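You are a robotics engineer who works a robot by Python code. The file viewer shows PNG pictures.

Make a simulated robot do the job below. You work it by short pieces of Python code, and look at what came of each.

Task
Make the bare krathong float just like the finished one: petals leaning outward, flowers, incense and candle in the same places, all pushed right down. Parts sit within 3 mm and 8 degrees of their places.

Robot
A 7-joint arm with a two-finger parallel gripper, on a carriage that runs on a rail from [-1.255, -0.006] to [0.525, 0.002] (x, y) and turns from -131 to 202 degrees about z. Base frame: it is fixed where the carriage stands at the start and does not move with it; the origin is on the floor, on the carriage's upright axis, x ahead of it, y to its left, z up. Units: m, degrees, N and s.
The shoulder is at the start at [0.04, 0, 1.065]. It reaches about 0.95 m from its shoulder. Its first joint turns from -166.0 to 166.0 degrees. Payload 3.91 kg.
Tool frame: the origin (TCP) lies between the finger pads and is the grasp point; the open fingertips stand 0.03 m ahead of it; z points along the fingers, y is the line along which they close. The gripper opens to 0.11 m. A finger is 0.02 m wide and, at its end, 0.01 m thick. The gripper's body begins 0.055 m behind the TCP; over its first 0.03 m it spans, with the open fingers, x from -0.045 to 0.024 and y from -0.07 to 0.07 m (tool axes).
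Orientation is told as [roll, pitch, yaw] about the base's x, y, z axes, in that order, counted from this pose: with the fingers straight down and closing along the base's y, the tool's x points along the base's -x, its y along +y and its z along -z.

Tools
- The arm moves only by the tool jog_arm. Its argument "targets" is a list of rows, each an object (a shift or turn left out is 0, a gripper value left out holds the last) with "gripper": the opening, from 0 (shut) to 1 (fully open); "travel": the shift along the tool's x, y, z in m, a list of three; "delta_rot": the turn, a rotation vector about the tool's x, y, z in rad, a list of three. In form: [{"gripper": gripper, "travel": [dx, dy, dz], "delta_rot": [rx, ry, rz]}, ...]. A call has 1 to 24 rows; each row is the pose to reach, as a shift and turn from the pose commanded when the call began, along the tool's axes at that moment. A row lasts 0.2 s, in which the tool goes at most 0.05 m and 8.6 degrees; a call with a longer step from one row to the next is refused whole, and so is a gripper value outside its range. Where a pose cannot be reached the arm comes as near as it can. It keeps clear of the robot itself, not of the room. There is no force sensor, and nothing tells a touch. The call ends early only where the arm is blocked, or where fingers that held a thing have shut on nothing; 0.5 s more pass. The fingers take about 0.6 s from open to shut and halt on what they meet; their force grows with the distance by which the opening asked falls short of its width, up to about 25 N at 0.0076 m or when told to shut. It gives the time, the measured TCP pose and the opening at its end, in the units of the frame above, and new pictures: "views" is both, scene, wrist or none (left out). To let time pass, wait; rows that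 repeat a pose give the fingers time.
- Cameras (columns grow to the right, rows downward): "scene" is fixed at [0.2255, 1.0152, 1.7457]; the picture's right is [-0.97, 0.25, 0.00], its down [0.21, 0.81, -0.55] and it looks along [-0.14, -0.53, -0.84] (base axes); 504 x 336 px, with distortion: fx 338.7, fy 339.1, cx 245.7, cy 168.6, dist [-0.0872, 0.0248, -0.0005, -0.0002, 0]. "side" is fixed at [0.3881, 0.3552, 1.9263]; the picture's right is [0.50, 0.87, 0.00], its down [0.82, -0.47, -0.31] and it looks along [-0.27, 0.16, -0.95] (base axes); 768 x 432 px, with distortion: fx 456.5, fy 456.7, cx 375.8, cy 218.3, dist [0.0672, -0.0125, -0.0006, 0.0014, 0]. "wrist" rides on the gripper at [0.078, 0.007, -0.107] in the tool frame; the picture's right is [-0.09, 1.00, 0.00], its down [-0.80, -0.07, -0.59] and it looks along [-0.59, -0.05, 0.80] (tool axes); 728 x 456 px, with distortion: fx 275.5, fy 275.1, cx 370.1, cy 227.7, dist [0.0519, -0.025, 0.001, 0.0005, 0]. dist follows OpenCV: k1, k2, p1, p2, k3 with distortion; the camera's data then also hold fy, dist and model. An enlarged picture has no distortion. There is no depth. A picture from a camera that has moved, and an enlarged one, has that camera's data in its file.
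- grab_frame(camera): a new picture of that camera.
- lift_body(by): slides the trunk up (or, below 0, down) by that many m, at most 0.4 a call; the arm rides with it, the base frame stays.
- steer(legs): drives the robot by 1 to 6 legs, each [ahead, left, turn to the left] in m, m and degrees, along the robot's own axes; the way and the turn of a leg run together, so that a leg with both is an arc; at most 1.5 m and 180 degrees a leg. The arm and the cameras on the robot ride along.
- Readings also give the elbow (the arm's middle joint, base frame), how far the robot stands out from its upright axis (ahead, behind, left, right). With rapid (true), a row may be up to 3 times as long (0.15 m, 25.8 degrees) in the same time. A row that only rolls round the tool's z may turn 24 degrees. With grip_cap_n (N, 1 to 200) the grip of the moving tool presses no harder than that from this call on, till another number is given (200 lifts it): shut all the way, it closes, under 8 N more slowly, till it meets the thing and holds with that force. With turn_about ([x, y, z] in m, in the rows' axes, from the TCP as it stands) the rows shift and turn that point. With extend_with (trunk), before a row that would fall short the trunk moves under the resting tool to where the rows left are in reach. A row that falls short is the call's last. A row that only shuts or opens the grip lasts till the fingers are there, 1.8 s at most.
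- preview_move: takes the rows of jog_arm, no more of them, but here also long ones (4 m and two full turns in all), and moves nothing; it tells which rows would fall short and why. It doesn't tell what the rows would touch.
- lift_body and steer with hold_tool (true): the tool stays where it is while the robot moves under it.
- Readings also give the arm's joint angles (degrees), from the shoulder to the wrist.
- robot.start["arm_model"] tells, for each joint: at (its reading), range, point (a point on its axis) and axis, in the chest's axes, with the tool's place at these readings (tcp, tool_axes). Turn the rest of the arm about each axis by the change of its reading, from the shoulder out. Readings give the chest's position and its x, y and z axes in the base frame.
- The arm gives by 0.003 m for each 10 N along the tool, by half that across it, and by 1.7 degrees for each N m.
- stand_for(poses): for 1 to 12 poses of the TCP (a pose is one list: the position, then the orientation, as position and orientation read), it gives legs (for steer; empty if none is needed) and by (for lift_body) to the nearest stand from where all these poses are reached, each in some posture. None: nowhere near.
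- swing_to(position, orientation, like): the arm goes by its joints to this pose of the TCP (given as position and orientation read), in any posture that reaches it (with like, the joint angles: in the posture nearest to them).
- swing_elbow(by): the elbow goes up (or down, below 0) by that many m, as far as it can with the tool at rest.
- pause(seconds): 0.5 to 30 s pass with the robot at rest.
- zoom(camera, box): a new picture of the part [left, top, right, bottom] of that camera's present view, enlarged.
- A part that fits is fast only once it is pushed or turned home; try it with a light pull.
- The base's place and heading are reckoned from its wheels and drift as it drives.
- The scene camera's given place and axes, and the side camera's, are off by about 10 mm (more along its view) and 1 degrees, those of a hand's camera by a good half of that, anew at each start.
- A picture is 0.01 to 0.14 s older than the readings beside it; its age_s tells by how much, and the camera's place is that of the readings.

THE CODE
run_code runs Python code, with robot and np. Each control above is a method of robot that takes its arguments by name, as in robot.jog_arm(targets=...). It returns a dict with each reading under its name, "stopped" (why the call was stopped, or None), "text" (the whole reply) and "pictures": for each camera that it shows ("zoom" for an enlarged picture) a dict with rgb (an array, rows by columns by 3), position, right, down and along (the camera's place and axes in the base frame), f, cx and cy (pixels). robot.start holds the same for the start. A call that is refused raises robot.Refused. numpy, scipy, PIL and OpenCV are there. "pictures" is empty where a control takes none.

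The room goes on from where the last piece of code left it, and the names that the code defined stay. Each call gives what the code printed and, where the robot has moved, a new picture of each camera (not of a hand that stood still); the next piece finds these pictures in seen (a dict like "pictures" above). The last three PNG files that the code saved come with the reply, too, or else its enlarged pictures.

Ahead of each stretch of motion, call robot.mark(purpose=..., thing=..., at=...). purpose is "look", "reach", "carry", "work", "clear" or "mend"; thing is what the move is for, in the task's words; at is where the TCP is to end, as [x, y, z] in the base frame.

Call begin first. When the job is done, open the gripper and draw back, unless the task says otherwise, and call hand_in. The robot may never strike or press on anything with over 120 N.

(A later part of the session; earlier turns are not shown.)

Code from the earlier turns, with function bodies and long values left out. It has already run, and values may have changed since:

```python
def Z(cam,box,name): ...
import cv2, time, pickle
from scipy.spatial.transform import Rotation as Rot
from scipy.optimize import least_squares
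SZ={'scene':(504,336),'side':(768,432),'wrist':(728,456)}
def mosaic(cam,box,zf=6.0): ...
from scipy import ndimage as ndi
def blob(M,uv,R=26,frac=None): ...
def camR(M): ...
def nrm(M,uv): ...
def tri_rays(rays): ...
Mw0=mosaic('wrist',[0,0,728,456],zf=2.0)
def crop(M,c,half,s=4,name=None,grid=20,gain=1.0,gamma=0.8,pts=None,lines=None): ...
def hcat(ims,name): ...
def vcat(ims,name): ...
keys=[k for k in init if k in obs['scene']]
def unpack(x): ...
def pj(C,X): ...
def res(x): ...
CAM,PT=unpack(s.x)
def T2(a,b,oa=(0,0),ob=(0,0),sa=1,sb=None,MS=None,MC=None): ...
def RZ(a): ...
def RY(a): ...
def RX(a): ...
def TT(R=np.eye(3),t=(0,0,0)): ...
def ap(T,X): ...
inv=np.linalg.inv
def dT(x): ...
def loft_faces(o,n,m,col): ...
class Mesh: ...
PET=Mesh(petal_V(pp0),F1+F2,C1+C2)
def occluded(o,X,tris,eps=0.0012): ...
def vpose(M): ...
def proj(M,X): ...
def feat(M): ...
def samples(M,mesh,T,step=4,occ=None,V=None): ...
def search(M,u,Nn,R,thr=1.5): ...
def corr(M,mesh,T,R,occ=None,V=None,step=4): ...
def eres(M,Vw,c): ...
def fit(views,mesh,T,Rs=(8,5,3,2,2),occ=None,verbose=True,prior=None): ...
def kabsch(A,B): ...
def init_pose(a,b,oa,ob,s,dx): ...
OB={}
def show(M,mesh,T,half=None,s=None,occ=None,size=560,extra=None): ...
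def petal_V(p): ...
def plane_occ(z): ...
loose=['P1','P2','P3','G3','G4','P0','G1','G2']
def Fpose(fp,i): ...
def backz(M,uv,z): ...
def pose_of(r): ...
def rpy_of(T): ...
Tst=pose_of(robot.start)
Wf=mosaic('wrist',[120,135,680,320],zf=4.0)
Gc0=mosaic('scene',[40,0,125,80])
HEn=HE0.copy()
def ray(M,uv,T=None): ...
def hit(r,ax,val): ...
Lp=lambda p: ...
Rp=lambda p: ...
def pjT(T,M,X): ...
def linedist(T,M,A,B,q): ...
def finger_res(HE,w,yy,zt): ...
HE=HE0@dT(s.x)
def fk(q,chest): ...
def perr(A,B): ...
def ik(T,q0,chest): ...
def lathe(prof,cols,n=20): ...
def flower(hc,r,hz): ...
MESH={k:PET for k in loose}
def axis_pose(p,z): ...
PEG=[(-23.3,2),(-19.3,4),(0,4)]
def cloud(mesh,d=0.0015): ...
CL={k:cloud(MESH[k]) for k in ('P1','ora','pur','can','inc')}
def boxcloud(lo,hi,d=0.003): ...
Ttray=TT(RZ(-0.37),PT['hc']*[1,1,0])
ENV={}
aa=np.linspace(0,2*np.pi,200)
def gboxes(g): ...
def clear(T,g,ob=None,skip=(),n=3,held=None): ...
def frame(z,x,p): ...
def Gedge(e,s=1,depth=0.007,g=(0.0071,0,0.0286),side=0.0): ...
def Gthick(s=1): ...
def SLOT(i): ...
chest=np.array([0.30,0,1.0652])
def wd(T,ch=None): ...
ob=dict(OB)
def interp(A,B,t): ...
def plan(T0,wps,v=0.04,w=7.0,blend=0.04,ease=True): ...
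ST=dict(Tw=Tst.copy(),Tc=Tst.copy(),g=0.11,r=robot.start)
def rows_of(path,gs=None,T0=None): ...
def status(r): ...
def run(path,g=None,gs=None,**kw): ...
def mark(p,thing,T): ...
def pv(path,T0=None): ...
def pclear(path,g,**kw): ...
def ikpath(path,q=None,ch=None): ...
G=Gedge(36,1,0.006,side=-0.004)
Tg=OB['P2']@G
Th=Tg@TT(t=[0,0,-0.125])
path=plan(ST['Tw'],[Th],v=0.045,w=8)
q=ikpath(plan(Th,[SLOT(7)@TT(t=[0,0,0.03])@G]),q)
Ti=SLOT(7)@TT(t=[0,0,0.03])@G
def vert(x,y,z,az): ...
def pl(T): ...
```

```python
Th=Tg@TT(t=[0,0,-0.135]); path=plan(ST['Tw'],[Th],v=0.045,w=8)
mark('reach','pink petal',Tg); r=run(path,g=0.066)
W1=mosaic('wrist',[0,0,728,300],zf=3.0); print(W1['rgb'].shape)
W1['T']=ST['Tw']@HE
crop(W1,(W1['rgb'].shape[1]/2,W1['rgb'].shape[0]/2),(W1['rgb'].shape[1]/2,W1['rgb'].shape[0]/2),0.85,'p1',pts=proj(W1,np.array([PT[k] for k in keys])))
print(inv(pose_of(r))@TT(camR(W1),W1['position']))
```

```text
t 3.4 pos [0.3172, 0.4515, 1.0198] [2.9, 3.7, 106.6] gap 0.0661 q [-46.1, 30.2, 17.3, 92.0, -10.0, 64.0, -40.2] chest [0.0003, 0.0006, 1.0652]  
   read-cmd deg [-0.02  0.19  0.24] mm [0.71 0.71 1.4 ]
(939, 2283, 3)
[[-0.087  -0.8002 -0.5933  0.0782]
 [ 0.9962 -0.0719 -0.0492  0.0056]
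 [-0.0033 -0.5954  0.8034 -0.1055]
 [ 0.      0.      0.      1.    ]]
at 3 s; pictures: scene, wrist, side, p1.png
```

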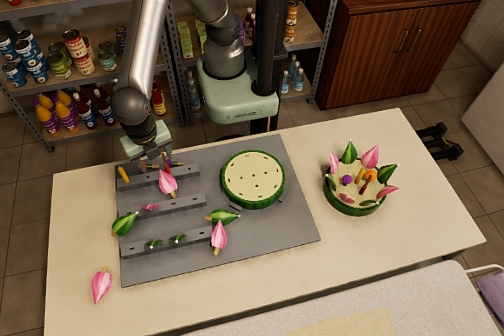

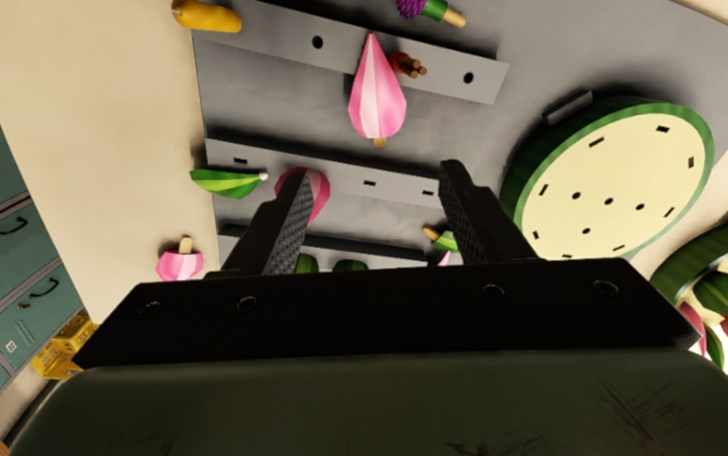

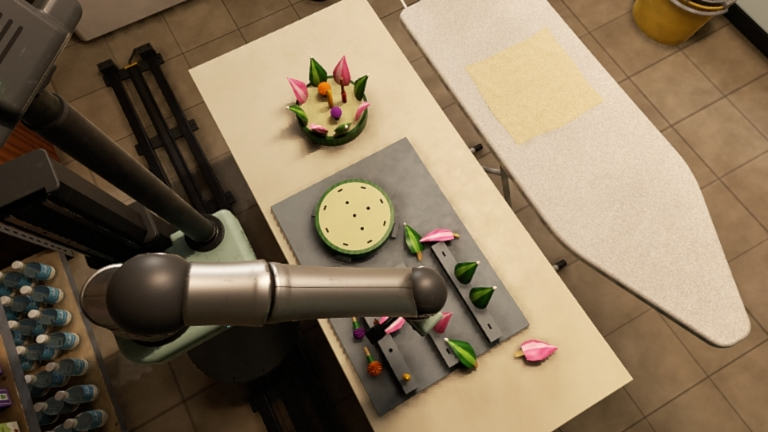

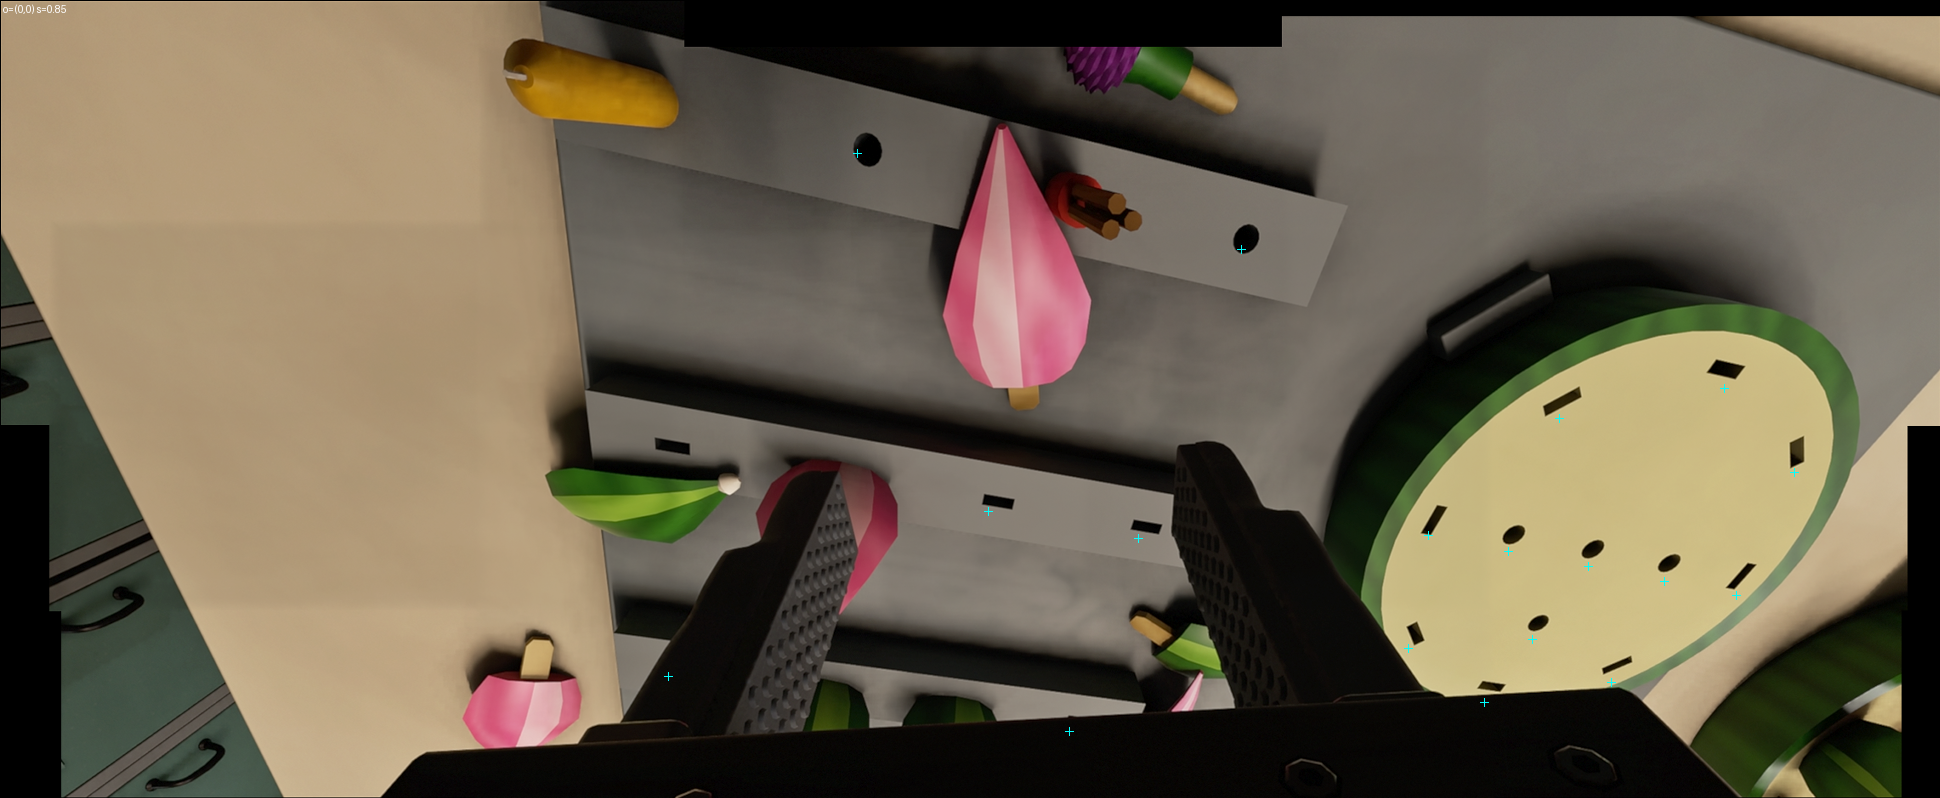

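```python
dx=(PT['c3']-PT['c0'])/3
for rk in 'abc':
    for i in range(4): PT.setdefault(rk+str(i),PT[rk+'0']+dx*i)
FULL={'a1','a3','b2','c1','c2'}
def boxmesh(a,b):
    Vv=np.array([(x,y,z) for z in (a[2],b[2]) for x,y in ((b[0],b[1]),(a[0],b[1]),(a[0],a[1]),(b[0],a[1]))]); F,Cc=loft_faces(0,4,2,lambda j:0); return Mesh(Vv,F,Cc)
def gtris(T,g,wrist=False):
    B=gboxes(g)
    if wrist: B={k:v for k,v in B.items() if k[:3] not in('cam','fla','wri')}
    return np.concatenate([ap(T,m.V)[m.tri] for m in (boxmesh(*v) for v in B.values())])
def otris(skip=()): return np.concatenate([ap(OB[k],MESH[k].V)[MESH[k].tri] for k in MESH if k not in skip])
def hole_obs(M,k,rad=0.008):
    n=100; px=0.0002; g=(np.arange(2*n+1)-n)*px; X=np.stack(list(np.meshgrid(g,g))+[np.zeros((2*n+1,)*2)],-1)+PT[k]
    if ((PT[k]-vpose(M)[:3,3])@vpose(M)[:3,2])<0.03: return None
    uv=proj(M,X).astype(np.float32); h,w=M['rgb'].shape[:2]; c=uv[n,n]
    if not(15<c[0]<w-15 and 15<c[1]<h-15): return None
    im=cv2.remap(M['rgb'],uv[...,0],uv[...,1],cv2.INTER_CUBIC).astype(float).mean(2)
    bg=np.percentile(im[n-50:n+50,n-50:n+50],60)
    if bg<15: return None
    lab,m=ndi.label(im<bg*0.78); best=None
    for l in range(1,m+1):
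        mm=lab==l; A=mm.sum()*px*px*1e6
        if not 45<A<95: continue
        ring=ndi.binary_dilation(mm,iterations=7)&~ndi.binary_dilation(mm,iterations=4); inner=ndi.binary_erosion(mm,iterations=4)
        if not inner.any(): continue
        dd,ii=ndi.distance_transform_edt(~inner,return_indices=True); lo=im[ii[0],ii[1]]; hi=np.median(im[ring])
        m2=ndi.binary_dilation(mm,iterations=3)&(im<(lo+hi)/2)|inner
        A=m2.sum()*px*px*1e6; cen=X[m2].mean(0); d=np.linalg.norm(cen-PT[k])
        if 55<A<69 and d<rad and(best is None or d<best[0]): best=(d,proj(M,cen),A)
    return best
def locate(M,rad=0.008,objs=(),excl=(),verbose=True):
    for it in range(2):
        o={k:hole_obs(M,k,rad if it==0 else 0.002) for k in PT if k not in FULL and k not in excl}; o={k:v[1] for k,v in o.items() if v}
        for R in ((10,5,3) if objs and (it==0 or len(o)<4) else (3,)):
            if len(o)>=4 and it==0: cs={}
            else: cs={k:corr(M,MESH[k],OB[k],R,np.concatenate([gtris(M['T']@inv(HE),ST['g'],True),otris([k])]+([plane_occ(OB[k][2,3]+0.001)] if OB[k][2,2]>0.95 else [])),step=8) for k in objs}
            T0=M['T'].copy()
            def f(x):
                M['T']=T0@dT(x); return np.concatenate([proj(M,PT[k])-v for k,v in o.items()]+[0.25*eres(M,ap(OB[k],MESH[k].V),c) for k,c in cs.items()]+[x[:3]/0.02,x[3:]/0.01])
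            s=least_squares(f,np.zeros(6),x_scale=0.001)
            s=least_squares(f,s.x,x_scale=0.001,loss='cauchy',f_scale=0.5); f(s.x)
    M['holes']=o
    if verbose: print('  holes',{k:round(float(np.linalg.norm(proj(M,PT[k])-v)),1) for k,v in o.items()},{k:(len(c[0]),round(float(np.median(np.abs(eres(M,ap(OB[k],MESH[k].V),c)))),2)) for k,c in cs.items() if len(c[0])})
    return M['T']
def pe(A,B): 
    e=perr(A,B); return f"rot(world) {np.degrees(A[:3,:3]@e[:3]).round(2)} mm {(e[3:]*1000).round(2)}"
locate(W1,rad=0.012); Tw=W1['T']@inv(HE); print(pe(ST['Tw'],Tw)); print('vs reported cam',pe(TT(camR(W1),W1['position'])@inv(HEn),Tw))
CAL=[(ST['Tc'].copy(),pose_of(r),TT(camR(W1),W1['position']),W1['T'].copy())]
DIST={c:robot.start['pictures'][c] for c in SZ}
def rawpx(cam,X,T=None):
    T=TT(*CAM[cam]) if T is None else T; p=DIST[cam]; q=(np.atleast_2d(X)-T[:3,3])@T[:3,:3]
    return cv2.projectPoints(q,np.zeros(3),np.zeros(3),np.array([[p['f'],0,p['cx']],[0,p['fy'],p['cy']],[0,0,1]]),np.array(p['dist'],float))[0][:,0]
def look(cam,X,m=6,zf=6.0):
    T=ST['Tw']@HE if cam=='wrist' else None
    u=rawpx(cam,X,T); W,H=SZ[cam]; M=mosaic(cam,[max(0,u[:,0].min()-m),max(0,u[:,1].min()-m),min(W,u[:,0].max()+m),min(H,u[:,1].max()+m)],zf)
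    if T is not None: M['T']=T
    return M
def glines(M,T,g,names=('tip+','tip-','shank+','shank-')):
    L=[]
    for k in names:
        m=boxmesh(*gboxes(g)[k]); u=proj(M,ap(T,m.V)); L+=[u[[a,b]] for a,b,_,_ in m.E]
    return L
C1=look('scene',ap(Tw,[[0,.06,.03],[0,-.06,.03],[0,.07,-.12],[0,-.07,-.12]]))
c=proj(C1,ap(Tw,[0,0,-0.03]))
hcat([crop(C1,c,160,3,gamma=0.6),crop(C1,c,160,3,gamma=0.6,lines=glines(C1,Tw,0.066,('tip+','tip-','body','bump')))],'p1')
```

```text
holes {'hc': 0.1, 'ho': 0.1, 'hi': 0.1, 'hp': 0.0, 's0': 0.2, 's1': 0.1, 's2': 0.0, 's3': 0.0, 's4': 0.3, 's5': 0.1, 's6': 0.1, 's7': 0.1, 'a0': 0.2, 'a2': 0.1, 'b0': 0.2, 'b1': 0.1, 'b3': 0.2} {}
rot(world) [-0.06  0.18 -0.74] mm [3.46 2.47 5.77]
vs reported cam rot(world) [-0.01  0.01 -0.68] mm [2.02 1.42 5.66]
at 3 s; pictures: p1.png
```

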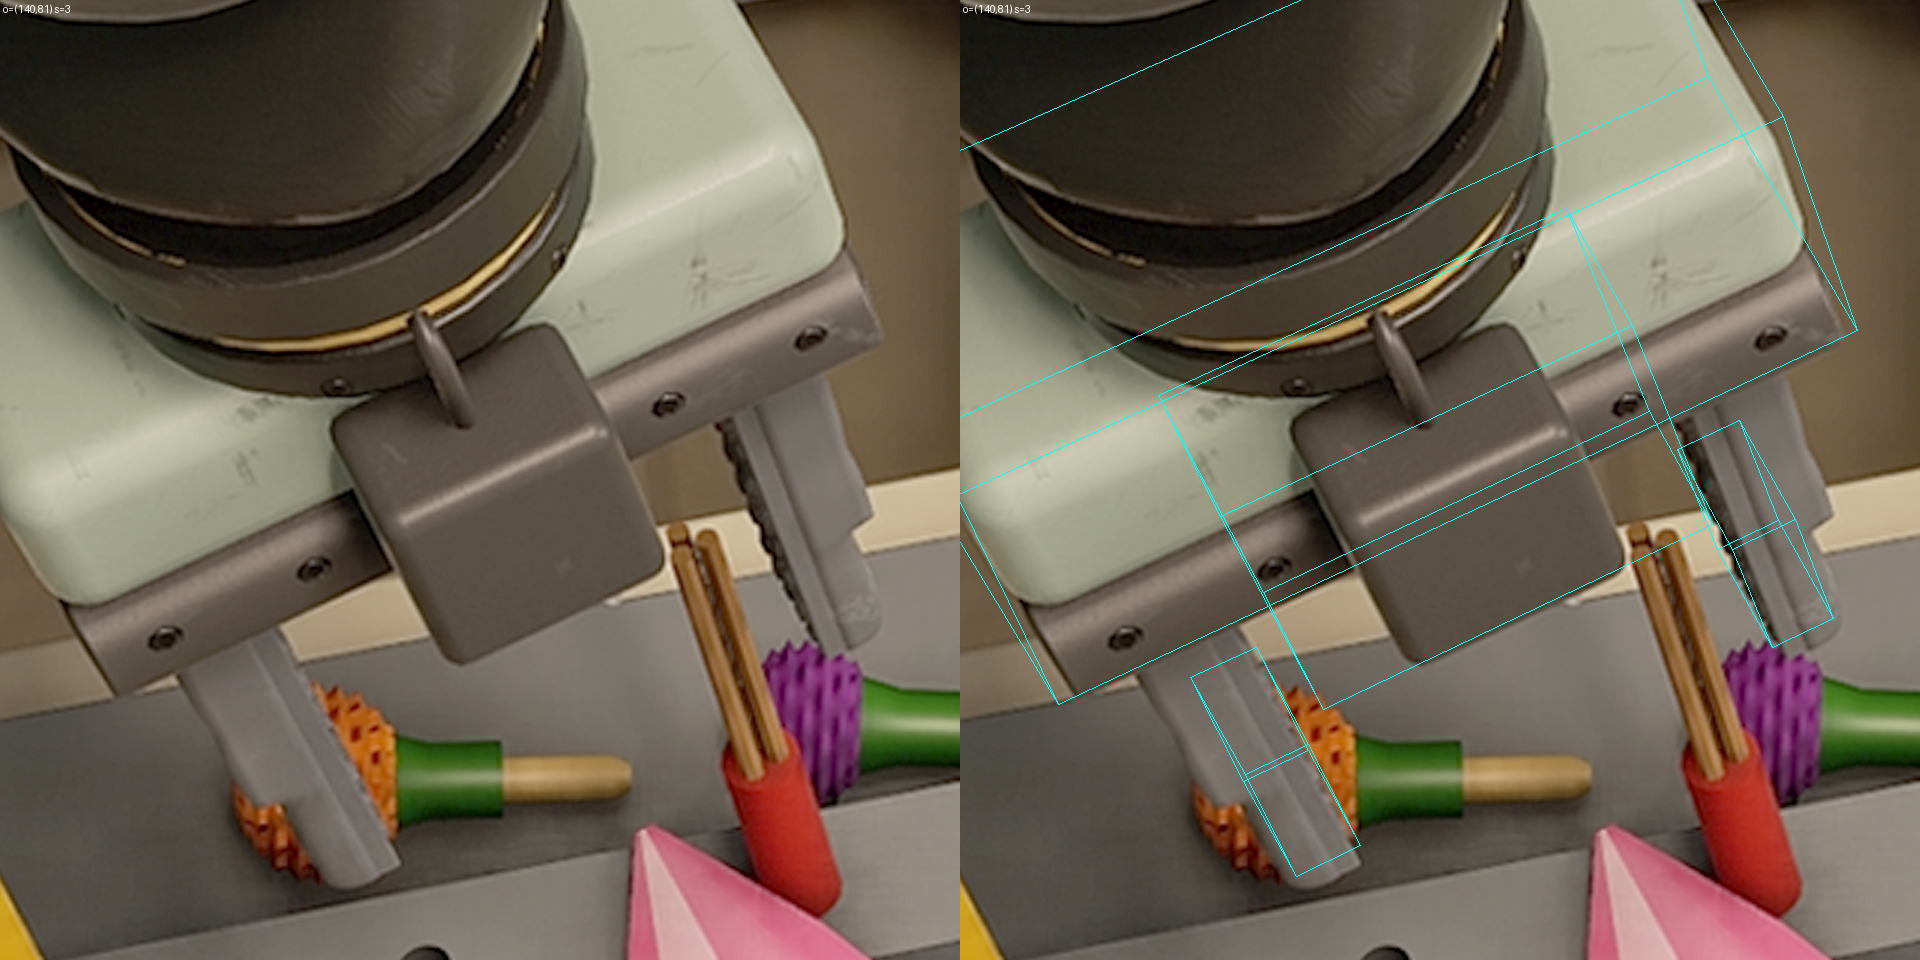

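```python
Cp=lambda p:np.array(p)/3+[140,81]
def f(x,out=False):
    H=HE@dT(x[:6]); w,sc,xs,y1,y2,zs,zt=x[6:13]
    r=list(finger_res(H,w,0.0553,zt)/1.5)
    for q,y in zip([(355,643),(541,635),(1029,611),(1244,601)],[-y2,-y1,y1,y2]): r+=list((pjT(H,Mw0,[xs,y,zs])-q)/1.5)
    tow=lambda X: ap(W1['T'],ap(inv(H),X)*sc)
    for q,y in zip([(165,637),(314,568),(668,404),(810,338)],[-y2,-y1,y1,y2]): r+=list((proj(C1,tow([-xs,y,zs]))-Cp(q))/0.4)
    for q,X in (((401,864),[-w,-0.0333,zt]),((822,651),[-w,0.0333,zt])): r+=list((proj(C1,tow(X))-Cp(q))/0.8)
    r+=[(sc-1)/0.008,(xs-0.024)/0.001,(zt-0.03)/0.0001,(w-0.0098)/0.0004]
    return np.array(r)
s=least_squares(f,np.r_[np.zeros(6),0.0097,1,0.024,0.025,0.046,-0.062,0.03],x_scale=0.001); print(s.x); print(s.fun.round(1)); print(np.sqrt(np.diag(inv(s.jac.T@s.jac))))
print(pe(W1['T']@inv(HE),W1['T']@inv(HE@dT(s.x[:6]))))
```

```text
[-0.0044  0.0023  0.0001 -0.0003 -0.0006  0.0002  0.0097  1.0176  0.0232  0.025   0.0456 -0.0629  0.03  ]
[-0.9 -1.5 -0.2  0.7 -0.3 -0.8  0.7  1.   1.7  0.  -0.6  1.   0.  -0.2  0.1  0.  -0.5  0.  -0.1  0.2 -0.3  0.   0.1 -0.5  0.2 -0.7 -0.1 -0.6 -0.1
 -0.2 -1.8  0.5  2.7  2.2 -0.8  0.  -0.1]
[0.0014 0.0011 0.0008 0.0001 0.0002 0.0002 0.0001 0.0016 0.0001 0.0001 0.0001 0.0003 0.0001]
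rot(world) [-0.23 -0.16 -0.06] mm [-0.06 -0.03  0.23]
at 3 s; pictures: none, as the robot has not moved
```

```python
HEm=HE@dT(s.x[:6])
def scl(T,k): T=T.copy(); T[:3,3]*=k; return T
for nm,D in (('cmd',inv(CAL[0][0])@Tst),('read',inv(CAL[0][1])@Tst),('cam',HEn@inv(CAL[0][2])@TT(camR(Wf),Wf['position'])@inv(HEn))):
    for sc in (1,1.0176):
        T=W1['T']@scl(inv(HEm),sc)@scl(D,sc)
        print(nm,sc,(proj(Gc0,ap(T,sc*np.array([[0.0097,-0.0553,0.03],[-0.0097,-0.0553,0.03]])))-(np.array([(978,876),(882,889)])/2.5+[5,-10])).round(1).tolist())
```

```text
cmd 1 [[0.8, -3.6], [0.1, -3.3]]
cmd 1.0176 [[-2.5, -9.0], [-3.7, -8.7]]
read 1 [[0.8, 1.1], [0.2, 1.5]]
read 1.0176 [[-2.4, -4.2], [-3.5, -3.8]]
cam 1 [[-2.0, -2.8], [-2.7, -2.7]]
cam 1.0176 [[-5.3, -8.2], [-6.6, -8.0]]
at 3 s; pictures: none, as the robot has not moved
```

```python
SC=1.0
HE=scl(HEm,1.0176); ST['Tw']=W1['T']@inv(HE)
path=plan(ST['Tw'],[Tg@TT(t=[0,0,-0.022])],v=0.03); pclear(path,0.066)
r=run(path,g=0.064)
def wlook(zf=3.0,box=[0,0,728,275],rad=0.006,objs=(),excl=(),upd=True,img='w'):
    W=mosaic('wrist',box,zf=zf); W['T']=ST['Tw']@HE; locate(W,rad,objs,excl); Tw=W['T']@inv(HE); print('  seen-vs-expected',pe(ST['Tw'],Tw))
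    if upd: ST['Tw']=Tw; CAL.append((ST['Tc'].copy(),pose_of(ST['r']),TT(camR(W),W['position']),W['T'].copy()))
    return W
W2=wlook()
for i,n in ((0,'cmd'),(1,'read')): D=inv(CAL[0][i]@HEm)@CAL[1][i]@HEm; print(n,D[:3,3]*1000,np.linalg.norm(D[:3,3]),np.degrees(Rot.from_matrix(D[:3,:3]).as_rotvec()))
for i,n in ((2,'cam'),(3,'pnp')): D=inv(CAL[0][i])@CAL[1][i]; print(n,D[:3,3]*1000,np.linalg.norm(D[:3,3]),np.degrees(Rot.from_matrix(D[:3,:3]).as_rotvec()))
C2=look('scene',ap(ST['Tw'],[[0,.06,.03],[0,-.06,.03],[0,.07,-.1],[0,-.07,-.1]]))
c=proj(C2,ap(ST['Tw'],[0,0,-0.02])); W2['k']=2
Tp=fit([W2],PET,OB['P2'],Rs=(3,2),occ=gtris(ST['Tw'],0.064,True)); print(pe(OB['P2'],Tp))
hcat([crop(C2,c,160,3,gamma=0.6,lines=glines(C2,ST['Tw'],0.064,('tip+','tip-','body'))),show(W2,PET,OB['P2'],size=900)],'p1')
```

```text
path 6 [((13.5, 'inc', 'body'), 5), ((19.4, 'inc', 'body'), 4), ((27.2, 'inc', 'tip+'), 3)]
t 5.0 pos [0.3117, 0.4401, 0.903] [2.9, 3.2, 107.7] gap 0.0631 q [-48.1, 38.0, 14.1, 100.1, -12.3, 47.8, -39.3] chest [0.0002, 0.0004, 1.0653]  
   read-cmd deg [-0.11 -0.02 -0.08] mm [1.56 0.53 1.49]
  holes {'s7': 0.1, 'a0': 0.2, 'b1': 0.4, 'b3': 0.1} {}
  seen-vs-expected rot(world) [ 0.13 -0.03  0.18] mm [ 0.52 -0.05 -2.07]
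cmd [  3.4527 -73.3497  92.2155] 0.11788044986079747 [-0.2513  0.3817 -0.7173]
read [  2.0771 -73.7009  92.1518] 0.11801736558575518 [-0.4568  0.6553 -0.9066]
cam [ -0.372  -72.4526  94.4668] 0.11905246742508103 [-0.3117  0.4818 -0.9214]
pnp [  2.756  -74.843   93.8375] 0.1200605967907086 [-0.3632  0.4365 -0.8974]
  fit [('wrist', 256, 0.17)]
rot(world) [-0.5  -0.15  0.02] mm [-0.11 -0.14  0.08]
at 5 s; pictures: scene, wrist, side, p1.png
```

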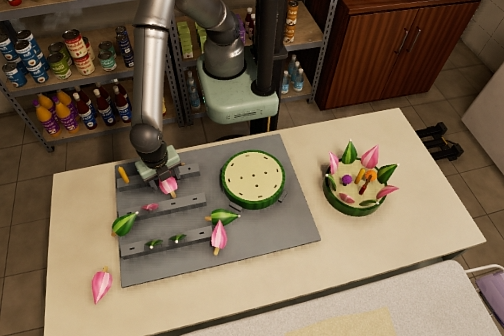

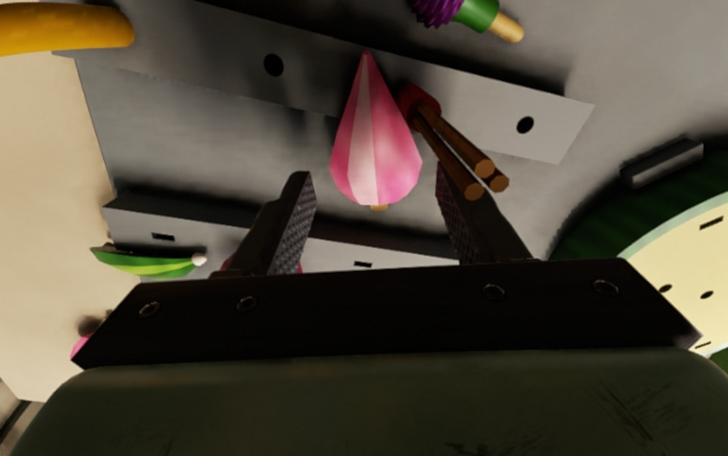

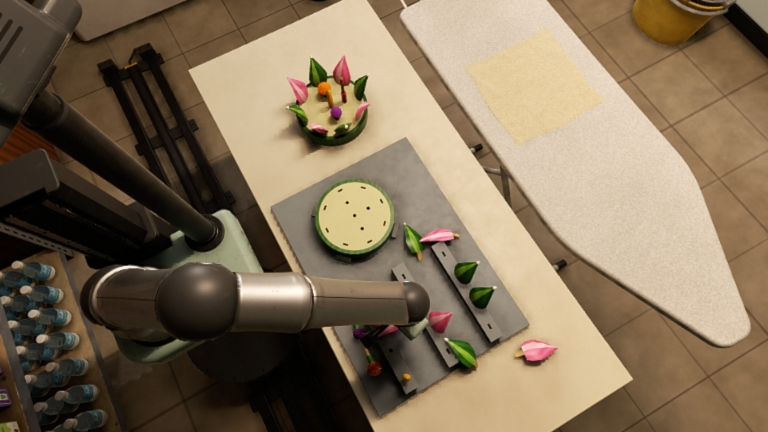

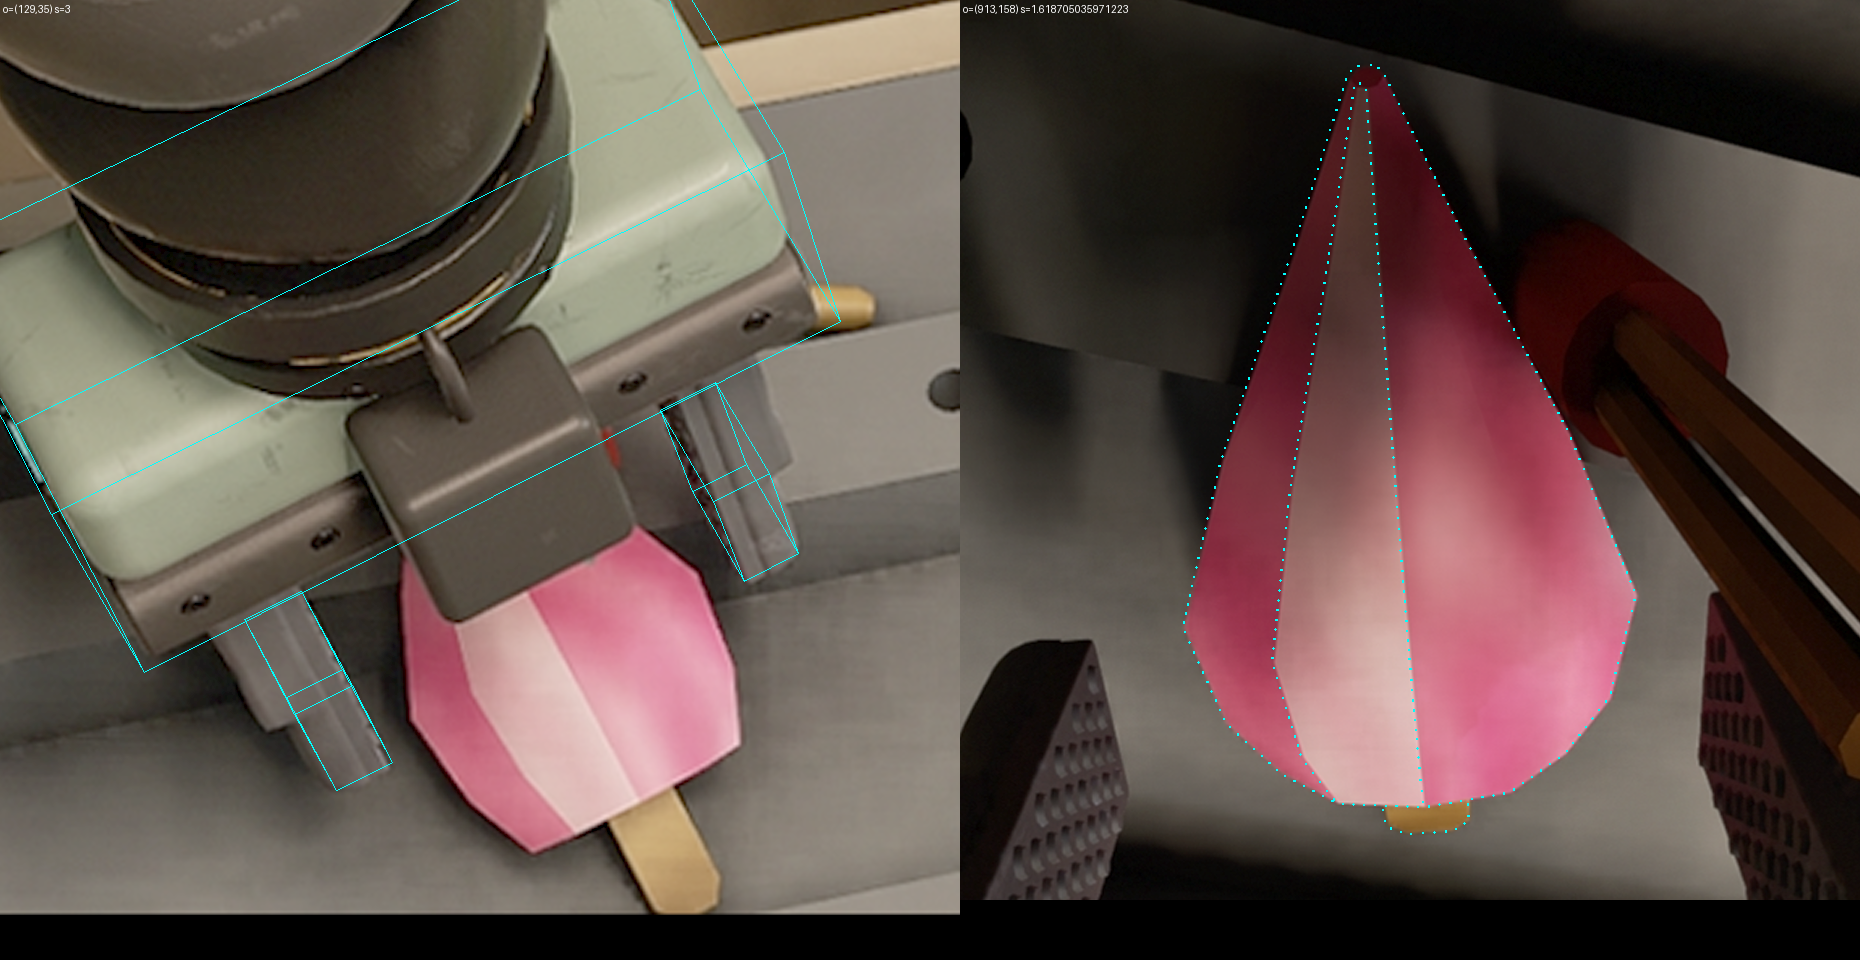

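```python
SC=1.018; FT=0.03*SC
def gboxes(g):
    B={}; g=g/SC
    for sg,n in ((1,'+'),(-1,'-')):
        for nm,x,y0,y1,z0,z1 in (('tip',10,0,10,2,30),('shank',10,0,14.6,-45,3),('car',14,-3,16,-66,-43)):
            ys=sorted([sg*(g*500+y0),sg*(g*500+y1)]); B[nm+n]=([-x,ys[0],z0],[x,ys[1],z1])
    B['body']=([-24,-57,-102],[24,57,-55]); B['bump']=([-45,-17,-105],[-24,17,-60]); B['flange']=([-38,-38,-135],[38,38,-102]); B['wrist']=([-42,-42,-255],[42,42,-135])
    B['cam']=([58,-15,-132],[92,25,-92]); B['camarm']=([35,-10,-125],[70,15,-105])
    return {k:(np.array(a)/1000*SC,np.array(b)/1000*SC) for k,(a,b) in B.items()}
def Gedge(e,s=1,depth=0.007,g=(0.0071,0,0.0286),side=0.0):
    e=np.radians(e); h=np.array([-np.cos(e),0,np.sin(e)]); u=np.array([np.sin(e),0,np.cos(e)]); return frame(-h,s*u,np.array(g)+h*(FT-depth)+side*u)
def Gthick(s=1):
    l=np.radians(25); h=np.array([np.sin(l),0,np.cos(l)]); n=np.array([np.cos(l),0,-np.sin(l)]); return frame(-h,[0,s,0],h*(0.0135+FT)-0.0044*n)
def rows_of(path,gs=None,T0=None):
    Ti=inv(ST['Tw'] if T0 is None else T0); rows=[]
    for i,T in enumerate(path):
        D=Ti@T; r=dict(travel=[float(x) for x in D[:3,3]/SC],delta_rot=[float(x) for x in Rot.from_matrix(D[:3,:3]).as_rotvec()])
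        if gs is not None and gs[i] is not None: r['gripper']=float(np.clip(gs[i]/SC/0.11,0,1))
        rows.append(r)
    return rows
def run(path,g=None,gs=None,**kw):
    if gs is None and g is not None: gs=[g]*len(path)
    for i in range(0,len(path),24):
        p=path[i:i+24]; r=robot.jog_arm(targets=rows_of(p,None if gs is None else gs[i:i+24]),**kw)
        if r['stopped']:
            ST['Tw']=ST['Tw']@scl(inv(pose_of(ST['r']))@pose_of(r),SC); ST['Tc']=pose_of(r); ST['r']=r; print(r['text']); raise RuntimeError('stopped')
        ST['Tc']=ST['Tc']@scl(inv(ST['Tw'])@p[-1],1/SC); ST['Tw']=p[-1].copy(); ST['r']=r
        if 'short' in r['text']: print(r['text']); raise RuntimeError('short')
    ST['g']=r['finger_gap']*SC
    status(r); e=perr(ST['Tc'],pose_of(r)); print('   read-cmd deg',np.degrees(e[:3]).round(2),'mm',(e[3:]*1000).round(2)); return r
def mark(p,thing,T): 
    X=(pose_of(ST['r'])@scl(inv(ST['Tw'])@T,1/SC))[:3,3]; robot.mark(purpose=p,thing=thing,at=[round(float(x),4) for x in X])
def up(T,z,x=0,y=0): return TT(t=[x,y,z])@T
G=Gedge(36,1,0.007,side=-0.0035); Tg=OB['P2']@G; print(clear(Tg,0.052,skip=['P2']),clear(Tg,0.065,skip=['P2']))
path=plan(ST['Tw'],[Tg],v=0.012); run(path+[Tg],gs=[None]*len(path)+[0.04])
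W3=wlook(); W3['k']=2
Tp=fit([W3],PET,OB['P2'],Rs=(6,3,2),occ=gtris(ST['Tw'],ST['g'],True)); print(pe(OB['P2'],Tp)); print('vertices in tool',ap(inv(ST['Tw'])@Tp,PET.V[[18,22]])*1000)
show(W3,PET,Tp,size=800).save('p1.png')
```

```text
[(2.6, 'ra', 'tip+'), (11.7, 'inc', 'body'), (18.5, 'tray', 'tip-')] [(0.9, 'ra', 'tip+'), (11.7, 'inc', 'body'), (18.2, 'tray', 'tip-')]
t 6.2 pos [0.3101, 0.4374, 0.8819] [3.0, 3.3, 107.1] gap 0.0508 q [-48.4, 39.7, 13.5, 100.9, -12.8, 45.3, -38.4] chest [0.0002, 0.0004, 1.0653]  
   read-cmd deg [-0.17 -0.06  0.35] mm [ 0.99 -0.19  0.33]
  holes {'a0': 0.1, 'a2': 0.2, 'b3': 0.1} {}
  seen-vs-expected rot(world) [ 0.2   0.11 -0.28] mm [ 0.17 -0.33  0.45]
  fit [('wrist', 274, 0.26)]
rot(world) [-0.04 -0.3   0.1 ] mm [0.06 0.18 0.08]
vertices in tool [[  2.8661 -26.398   23.641 ]
 [  3.1826  26.2297  23.9585]]
at 6 s; pictures: scene, wrist, side, p1.png
```

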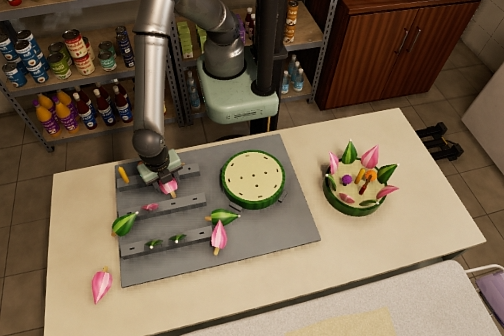

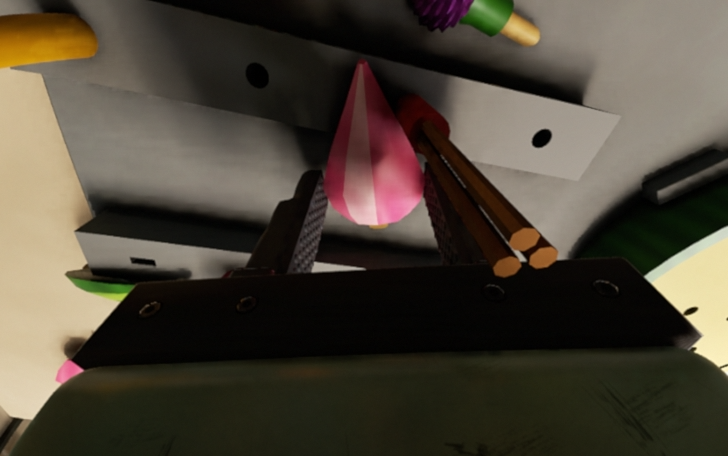

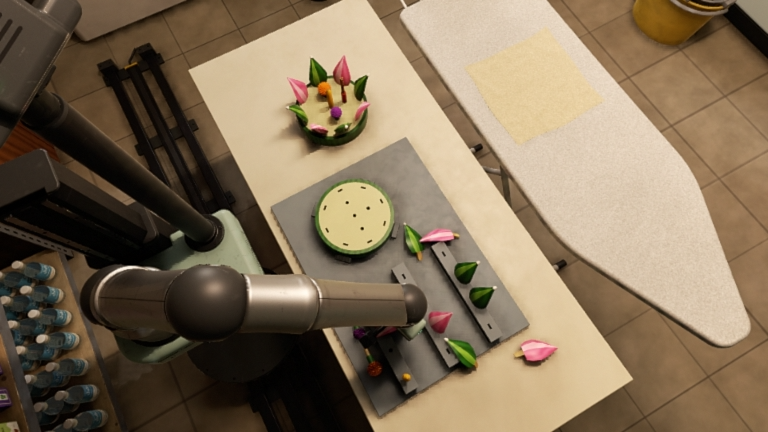

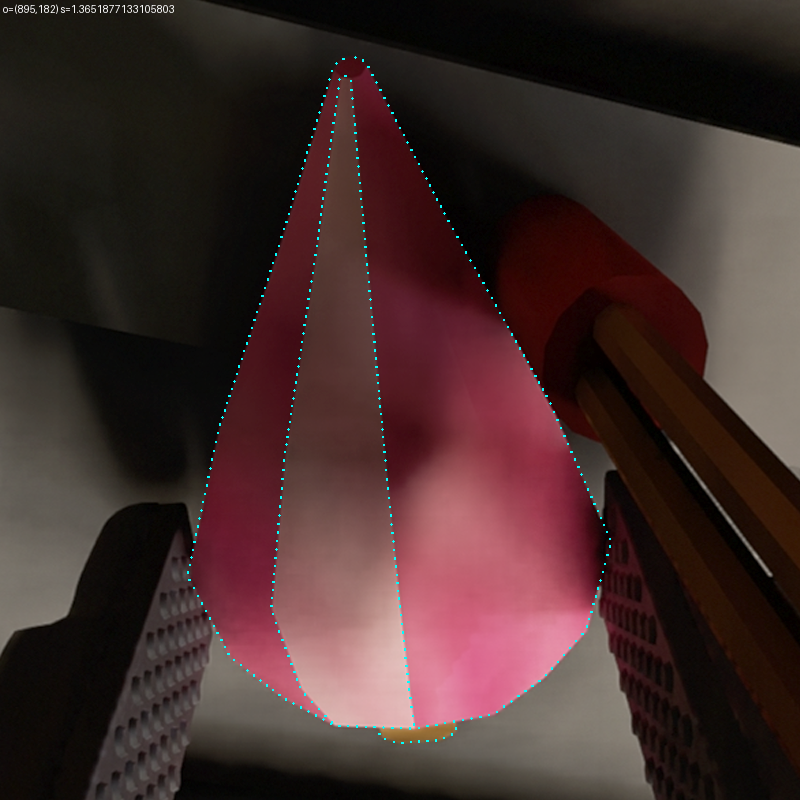

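```python
from scipy.spatial import cKDTree
def hclear(path,k,H,skip=()):
    items=dict(ENV); items.update({j:ap(OB[j],CL[j]) for j in MESH if j!=k}); out=[]
    trees={j:cKDTree(P) for j,P in items.items() if j not in skip}
    for i,T in enumerate(path):
        Q=ap(T@H,CL[k][::6]); d=min((t.query(Q,distance_upper_bound=0.05)[0].min(),j) for j,t in trees.items()); out.append(f'{d[0]*1000:.0f}{d[1]}' if d[0]<1 else '-')
    print('held',' '.join(out))
H=inv(ST['Tw'])@Tp
Ti=up(SLOT(7),0.033)@inv(H)
path=plan(ST['Tw'],[up(ST['Tw'],0.04,0.008,0.012),up(interp(ST['Tw'],Ti,0.15),0.10,0.02,0.04),up(interp(ST['Tw'],Ti,0.9),0.03),Ti],v=0.03,w=6); pclear(path,0.052,skip=['P2']); hclear(path,'P2',H); pv(path)
```

```text
path 14 [((12.2, 'ra', 'tip+'), 0), ((28.4, 'inc', 'tip+'), 1), ((39.4, 'inc', 'tip+'), 2)]
held 6inc 14rb 19inc 20inc 25inc 32inc 45inc - - 45float 37float 31float 19float 11float
every row is in reach
at 6 s; pictures: scene, wrist, side
```

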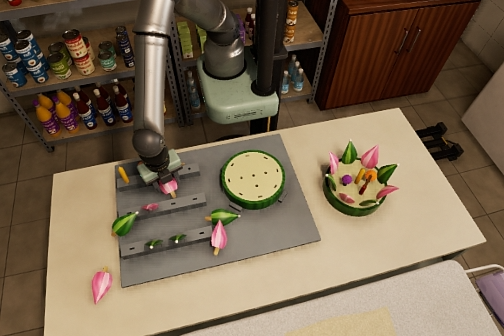

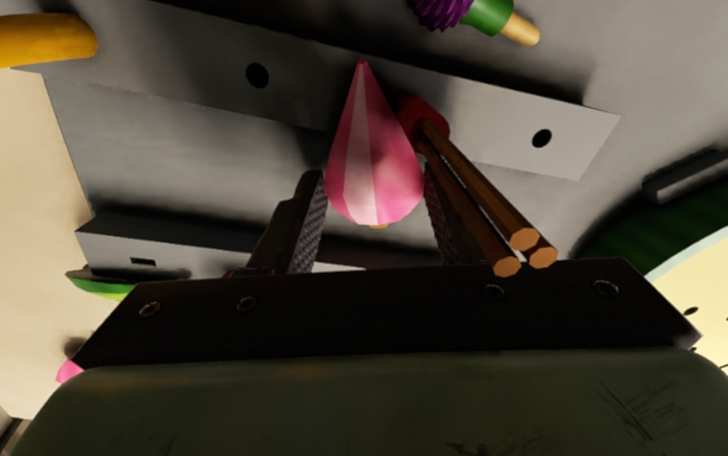

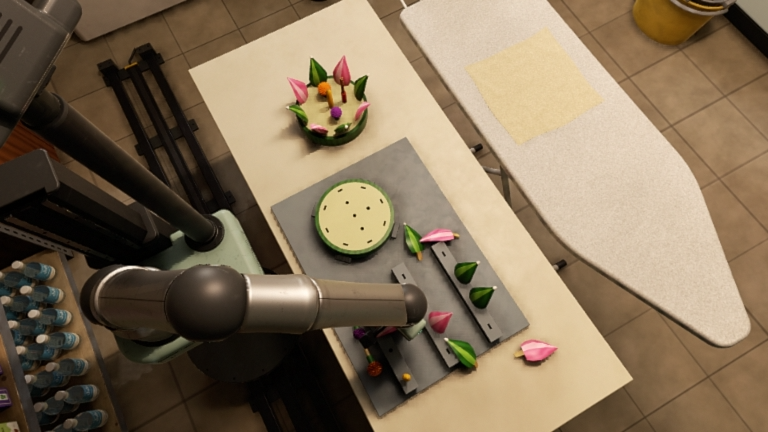

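```python
mark('carry','pink petal',SLOT(7)@inv(H)); run(path)
OB['P2']=ST['Tw']@H
W4=wlook(); W4['k']=2
def measure(k,W,H,Rs=(6,3,2,2),cams=('side','scene'),extra_occ=None,name='p1',size=640):
    T=ST['Tw']@H if H is not None else OB[k]; m=MESH[k]
    vs=[look(c,ap(T,m.V)) for c in cams]+([W] if W is not None else [])
    occs=[np.concatenate([gtris(ST['Tw'],ST['g'],M['cam']=='wrist'),otris([k])]+([extra_occ] if extra_occ is not None else [])) for M in vs]
    for R in Rs:
        cs=[corr(M,m,T,R*M.get('k',1),o,step=4*M.get('k',1)) for M,o in zip(vs,occs)]
        f=lambda x: np.concatenate([eres(M,ap(T@dT(x),m.V),c)/M.get('k',1)**.5 for M,c in zip(vs,cs)]+[x[:3]*2,x[3:]*50])
        s=least_squares(f,np.zeros(6),loss='cauchy',f_scale=max(0.4,R/5),x_scale=[.01]*3+[.0005]*3); T=T@dT(s.x)
    print('  fit',[(M['cam'],len(c[0]),round(float(np.median(np.abs(eres(M,ap(T,m.V),c)))),2) if len(c[0]) else None) for M,c in zip(vs,cs)])
    if name: hcat([show(M,m,T,occ=o,size=size) for M,o in zip(vs,occs)],name)
    OB[k]=T; ST['vs']=vs; return T
def rel(S,T,L=0.022):
    D=inv(S)@T; print('  in slot frame: base',(D[:3,3]*1000).round(2),'peg tip',(ap(D,[0,0,-L])*1000).round(2),'rot',np.degrees(Rot.from_matrix(D[:3,:3]).as_rotvec()).round(2))
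Tp=measure('P2',W4,H); print(pe(ST['Tw']@H,Tp)); rel(SLOT(7),Tp)
```

```text
t 9.5 pos [0.0976, 0.4319, 0.9441] [0.0, 53.4, 135.0] gap 0.0508 q [-86.5, 44.4, 13.3, 95.9, -36.4, 91.3, -18.2] chest [0.0003, 0.0004, 1.0653]  
   read-cmd deg [-0.11 -0.33 -0.07] mm [0.89 0.07 2.38]
  holes {'a0': 0.1, 'a2': 0.1, 'b0': 0.1, 'b1': 0.1, 'b3': 0.1} {}
  seen-vs-expected rot(world) [-0.15  0.02  0.2 ] mm [0.7  0.53 0.06]
  fit [('side', 113, 0.27), ('scene', 117, 0.15), ('wrist', 272, 0.16)]
rot(world) [ 0.12  0.24 -0.14] mm [ 0.03 -0.09 -0.16]
  in slot frame: base [ 0.27  0.79 32.92] peg tip [ 0.21  0.71 10.92] rot [-0.2   0.16  0.06]
at 9 s; pictures: scene, wrist, side, p1.png
```

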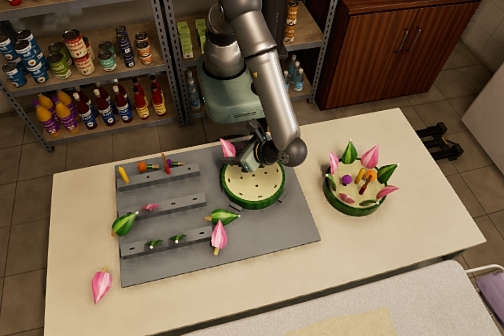

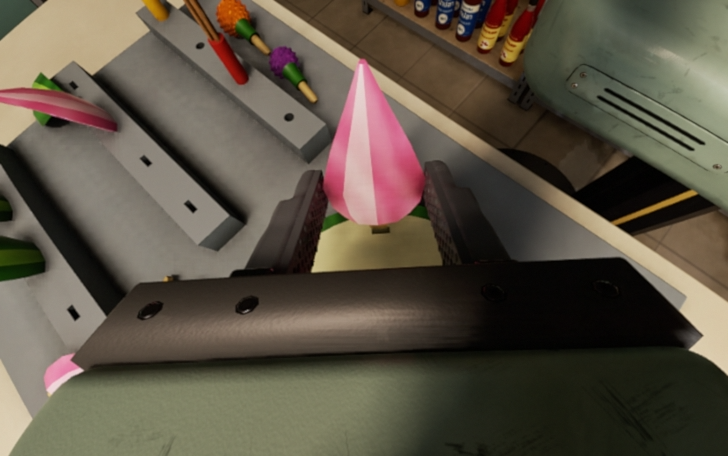

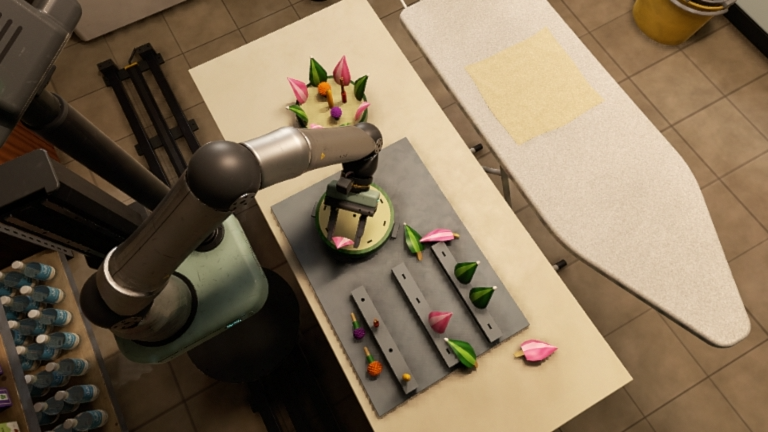

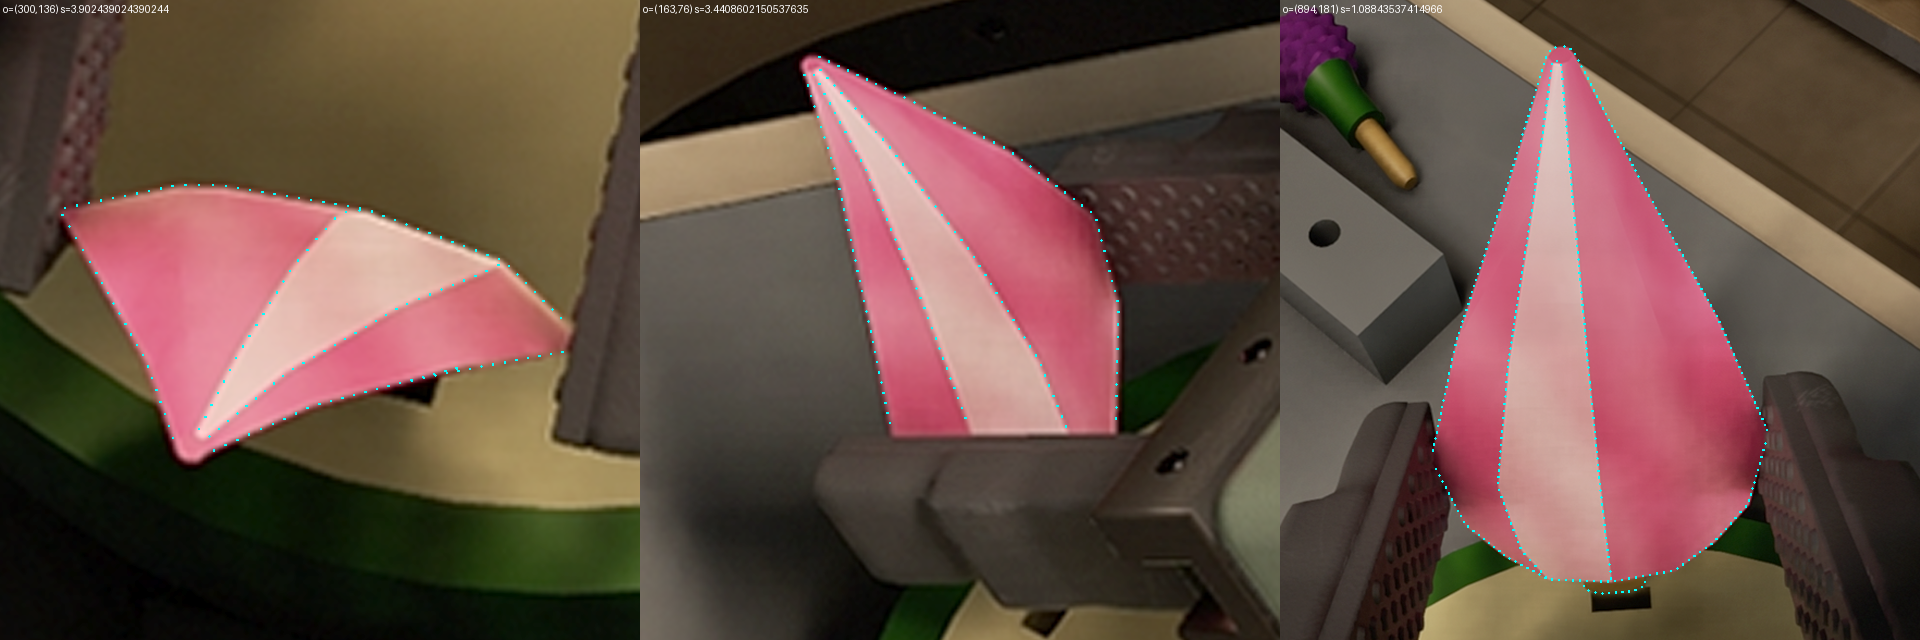

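```python
H=inv(ST['Tw'])@Tp; S=SLOT(7)
path=plan(ST['Tw'],[up(S,0.026)@inv(H),up(S,0.011)@inv(H)],v=0.005,blend=0,ease=False); run(path)
OB['P2']=ST['Tw']@H; FULL.add('s7')
def disc(z,c=None,r=0.097):
    c=PT['hc'] if c is None else c; a=np.linspace(0,2*np.pi,13); P=np.c_[c[0]+r*np.cos(a),c[1]+r*np.sin(a),np.full(13,z)]; return np.array([[[c[0]+.001,c[1]+.002,z],P[i],P[i+1]] for i in range(12)])
FOCC=disc(PT['hc'][2]+0.0008)
W=wlook(); W['k']=2; Tp=measure('P2',W,H,extra_occ=FOCC); print(pe(ST['Tw']@H,Tp)); rel(S,Tp)
```

```text
t 10.8 pos [0.0964, 0.4313, 0.9218] [-0.4, 54.1, 134.6] gap 0.0508 q [-87.0, 46.9, 13.0, 95.6, -36.9, 89.9, -16.5] chest [0.0002, 0.0004, 1.0653]  
   read-cmd deg [-0.11  0.22 -0.04] mm [ 0.54 -0.19  1.65]
  holes {'a0': 0.0, 'a2': 0.0, 'b0': 0.1, 'b1': 0.1} {}
  seen-vs-expected rot(world) [-0.22 -0.28 -0.03] mm [-0.49  0.62 -0.39]
  fit [('side', 112, 0.34), ('scene', 115, 0.16), ('wrist', 264, 0.15)]
rot(world) [-0.05 -0.06  0.02] mm [ 0.04 -0.04 -0.03]
  in slot frame: base [-0.48  0.11 10.67] peg tip [ -0.31   0.13 -11.33] rot [ 0.06 -0.43 -0.01]
at 11 s; pictures: scene, wrist, side, p1.png
```

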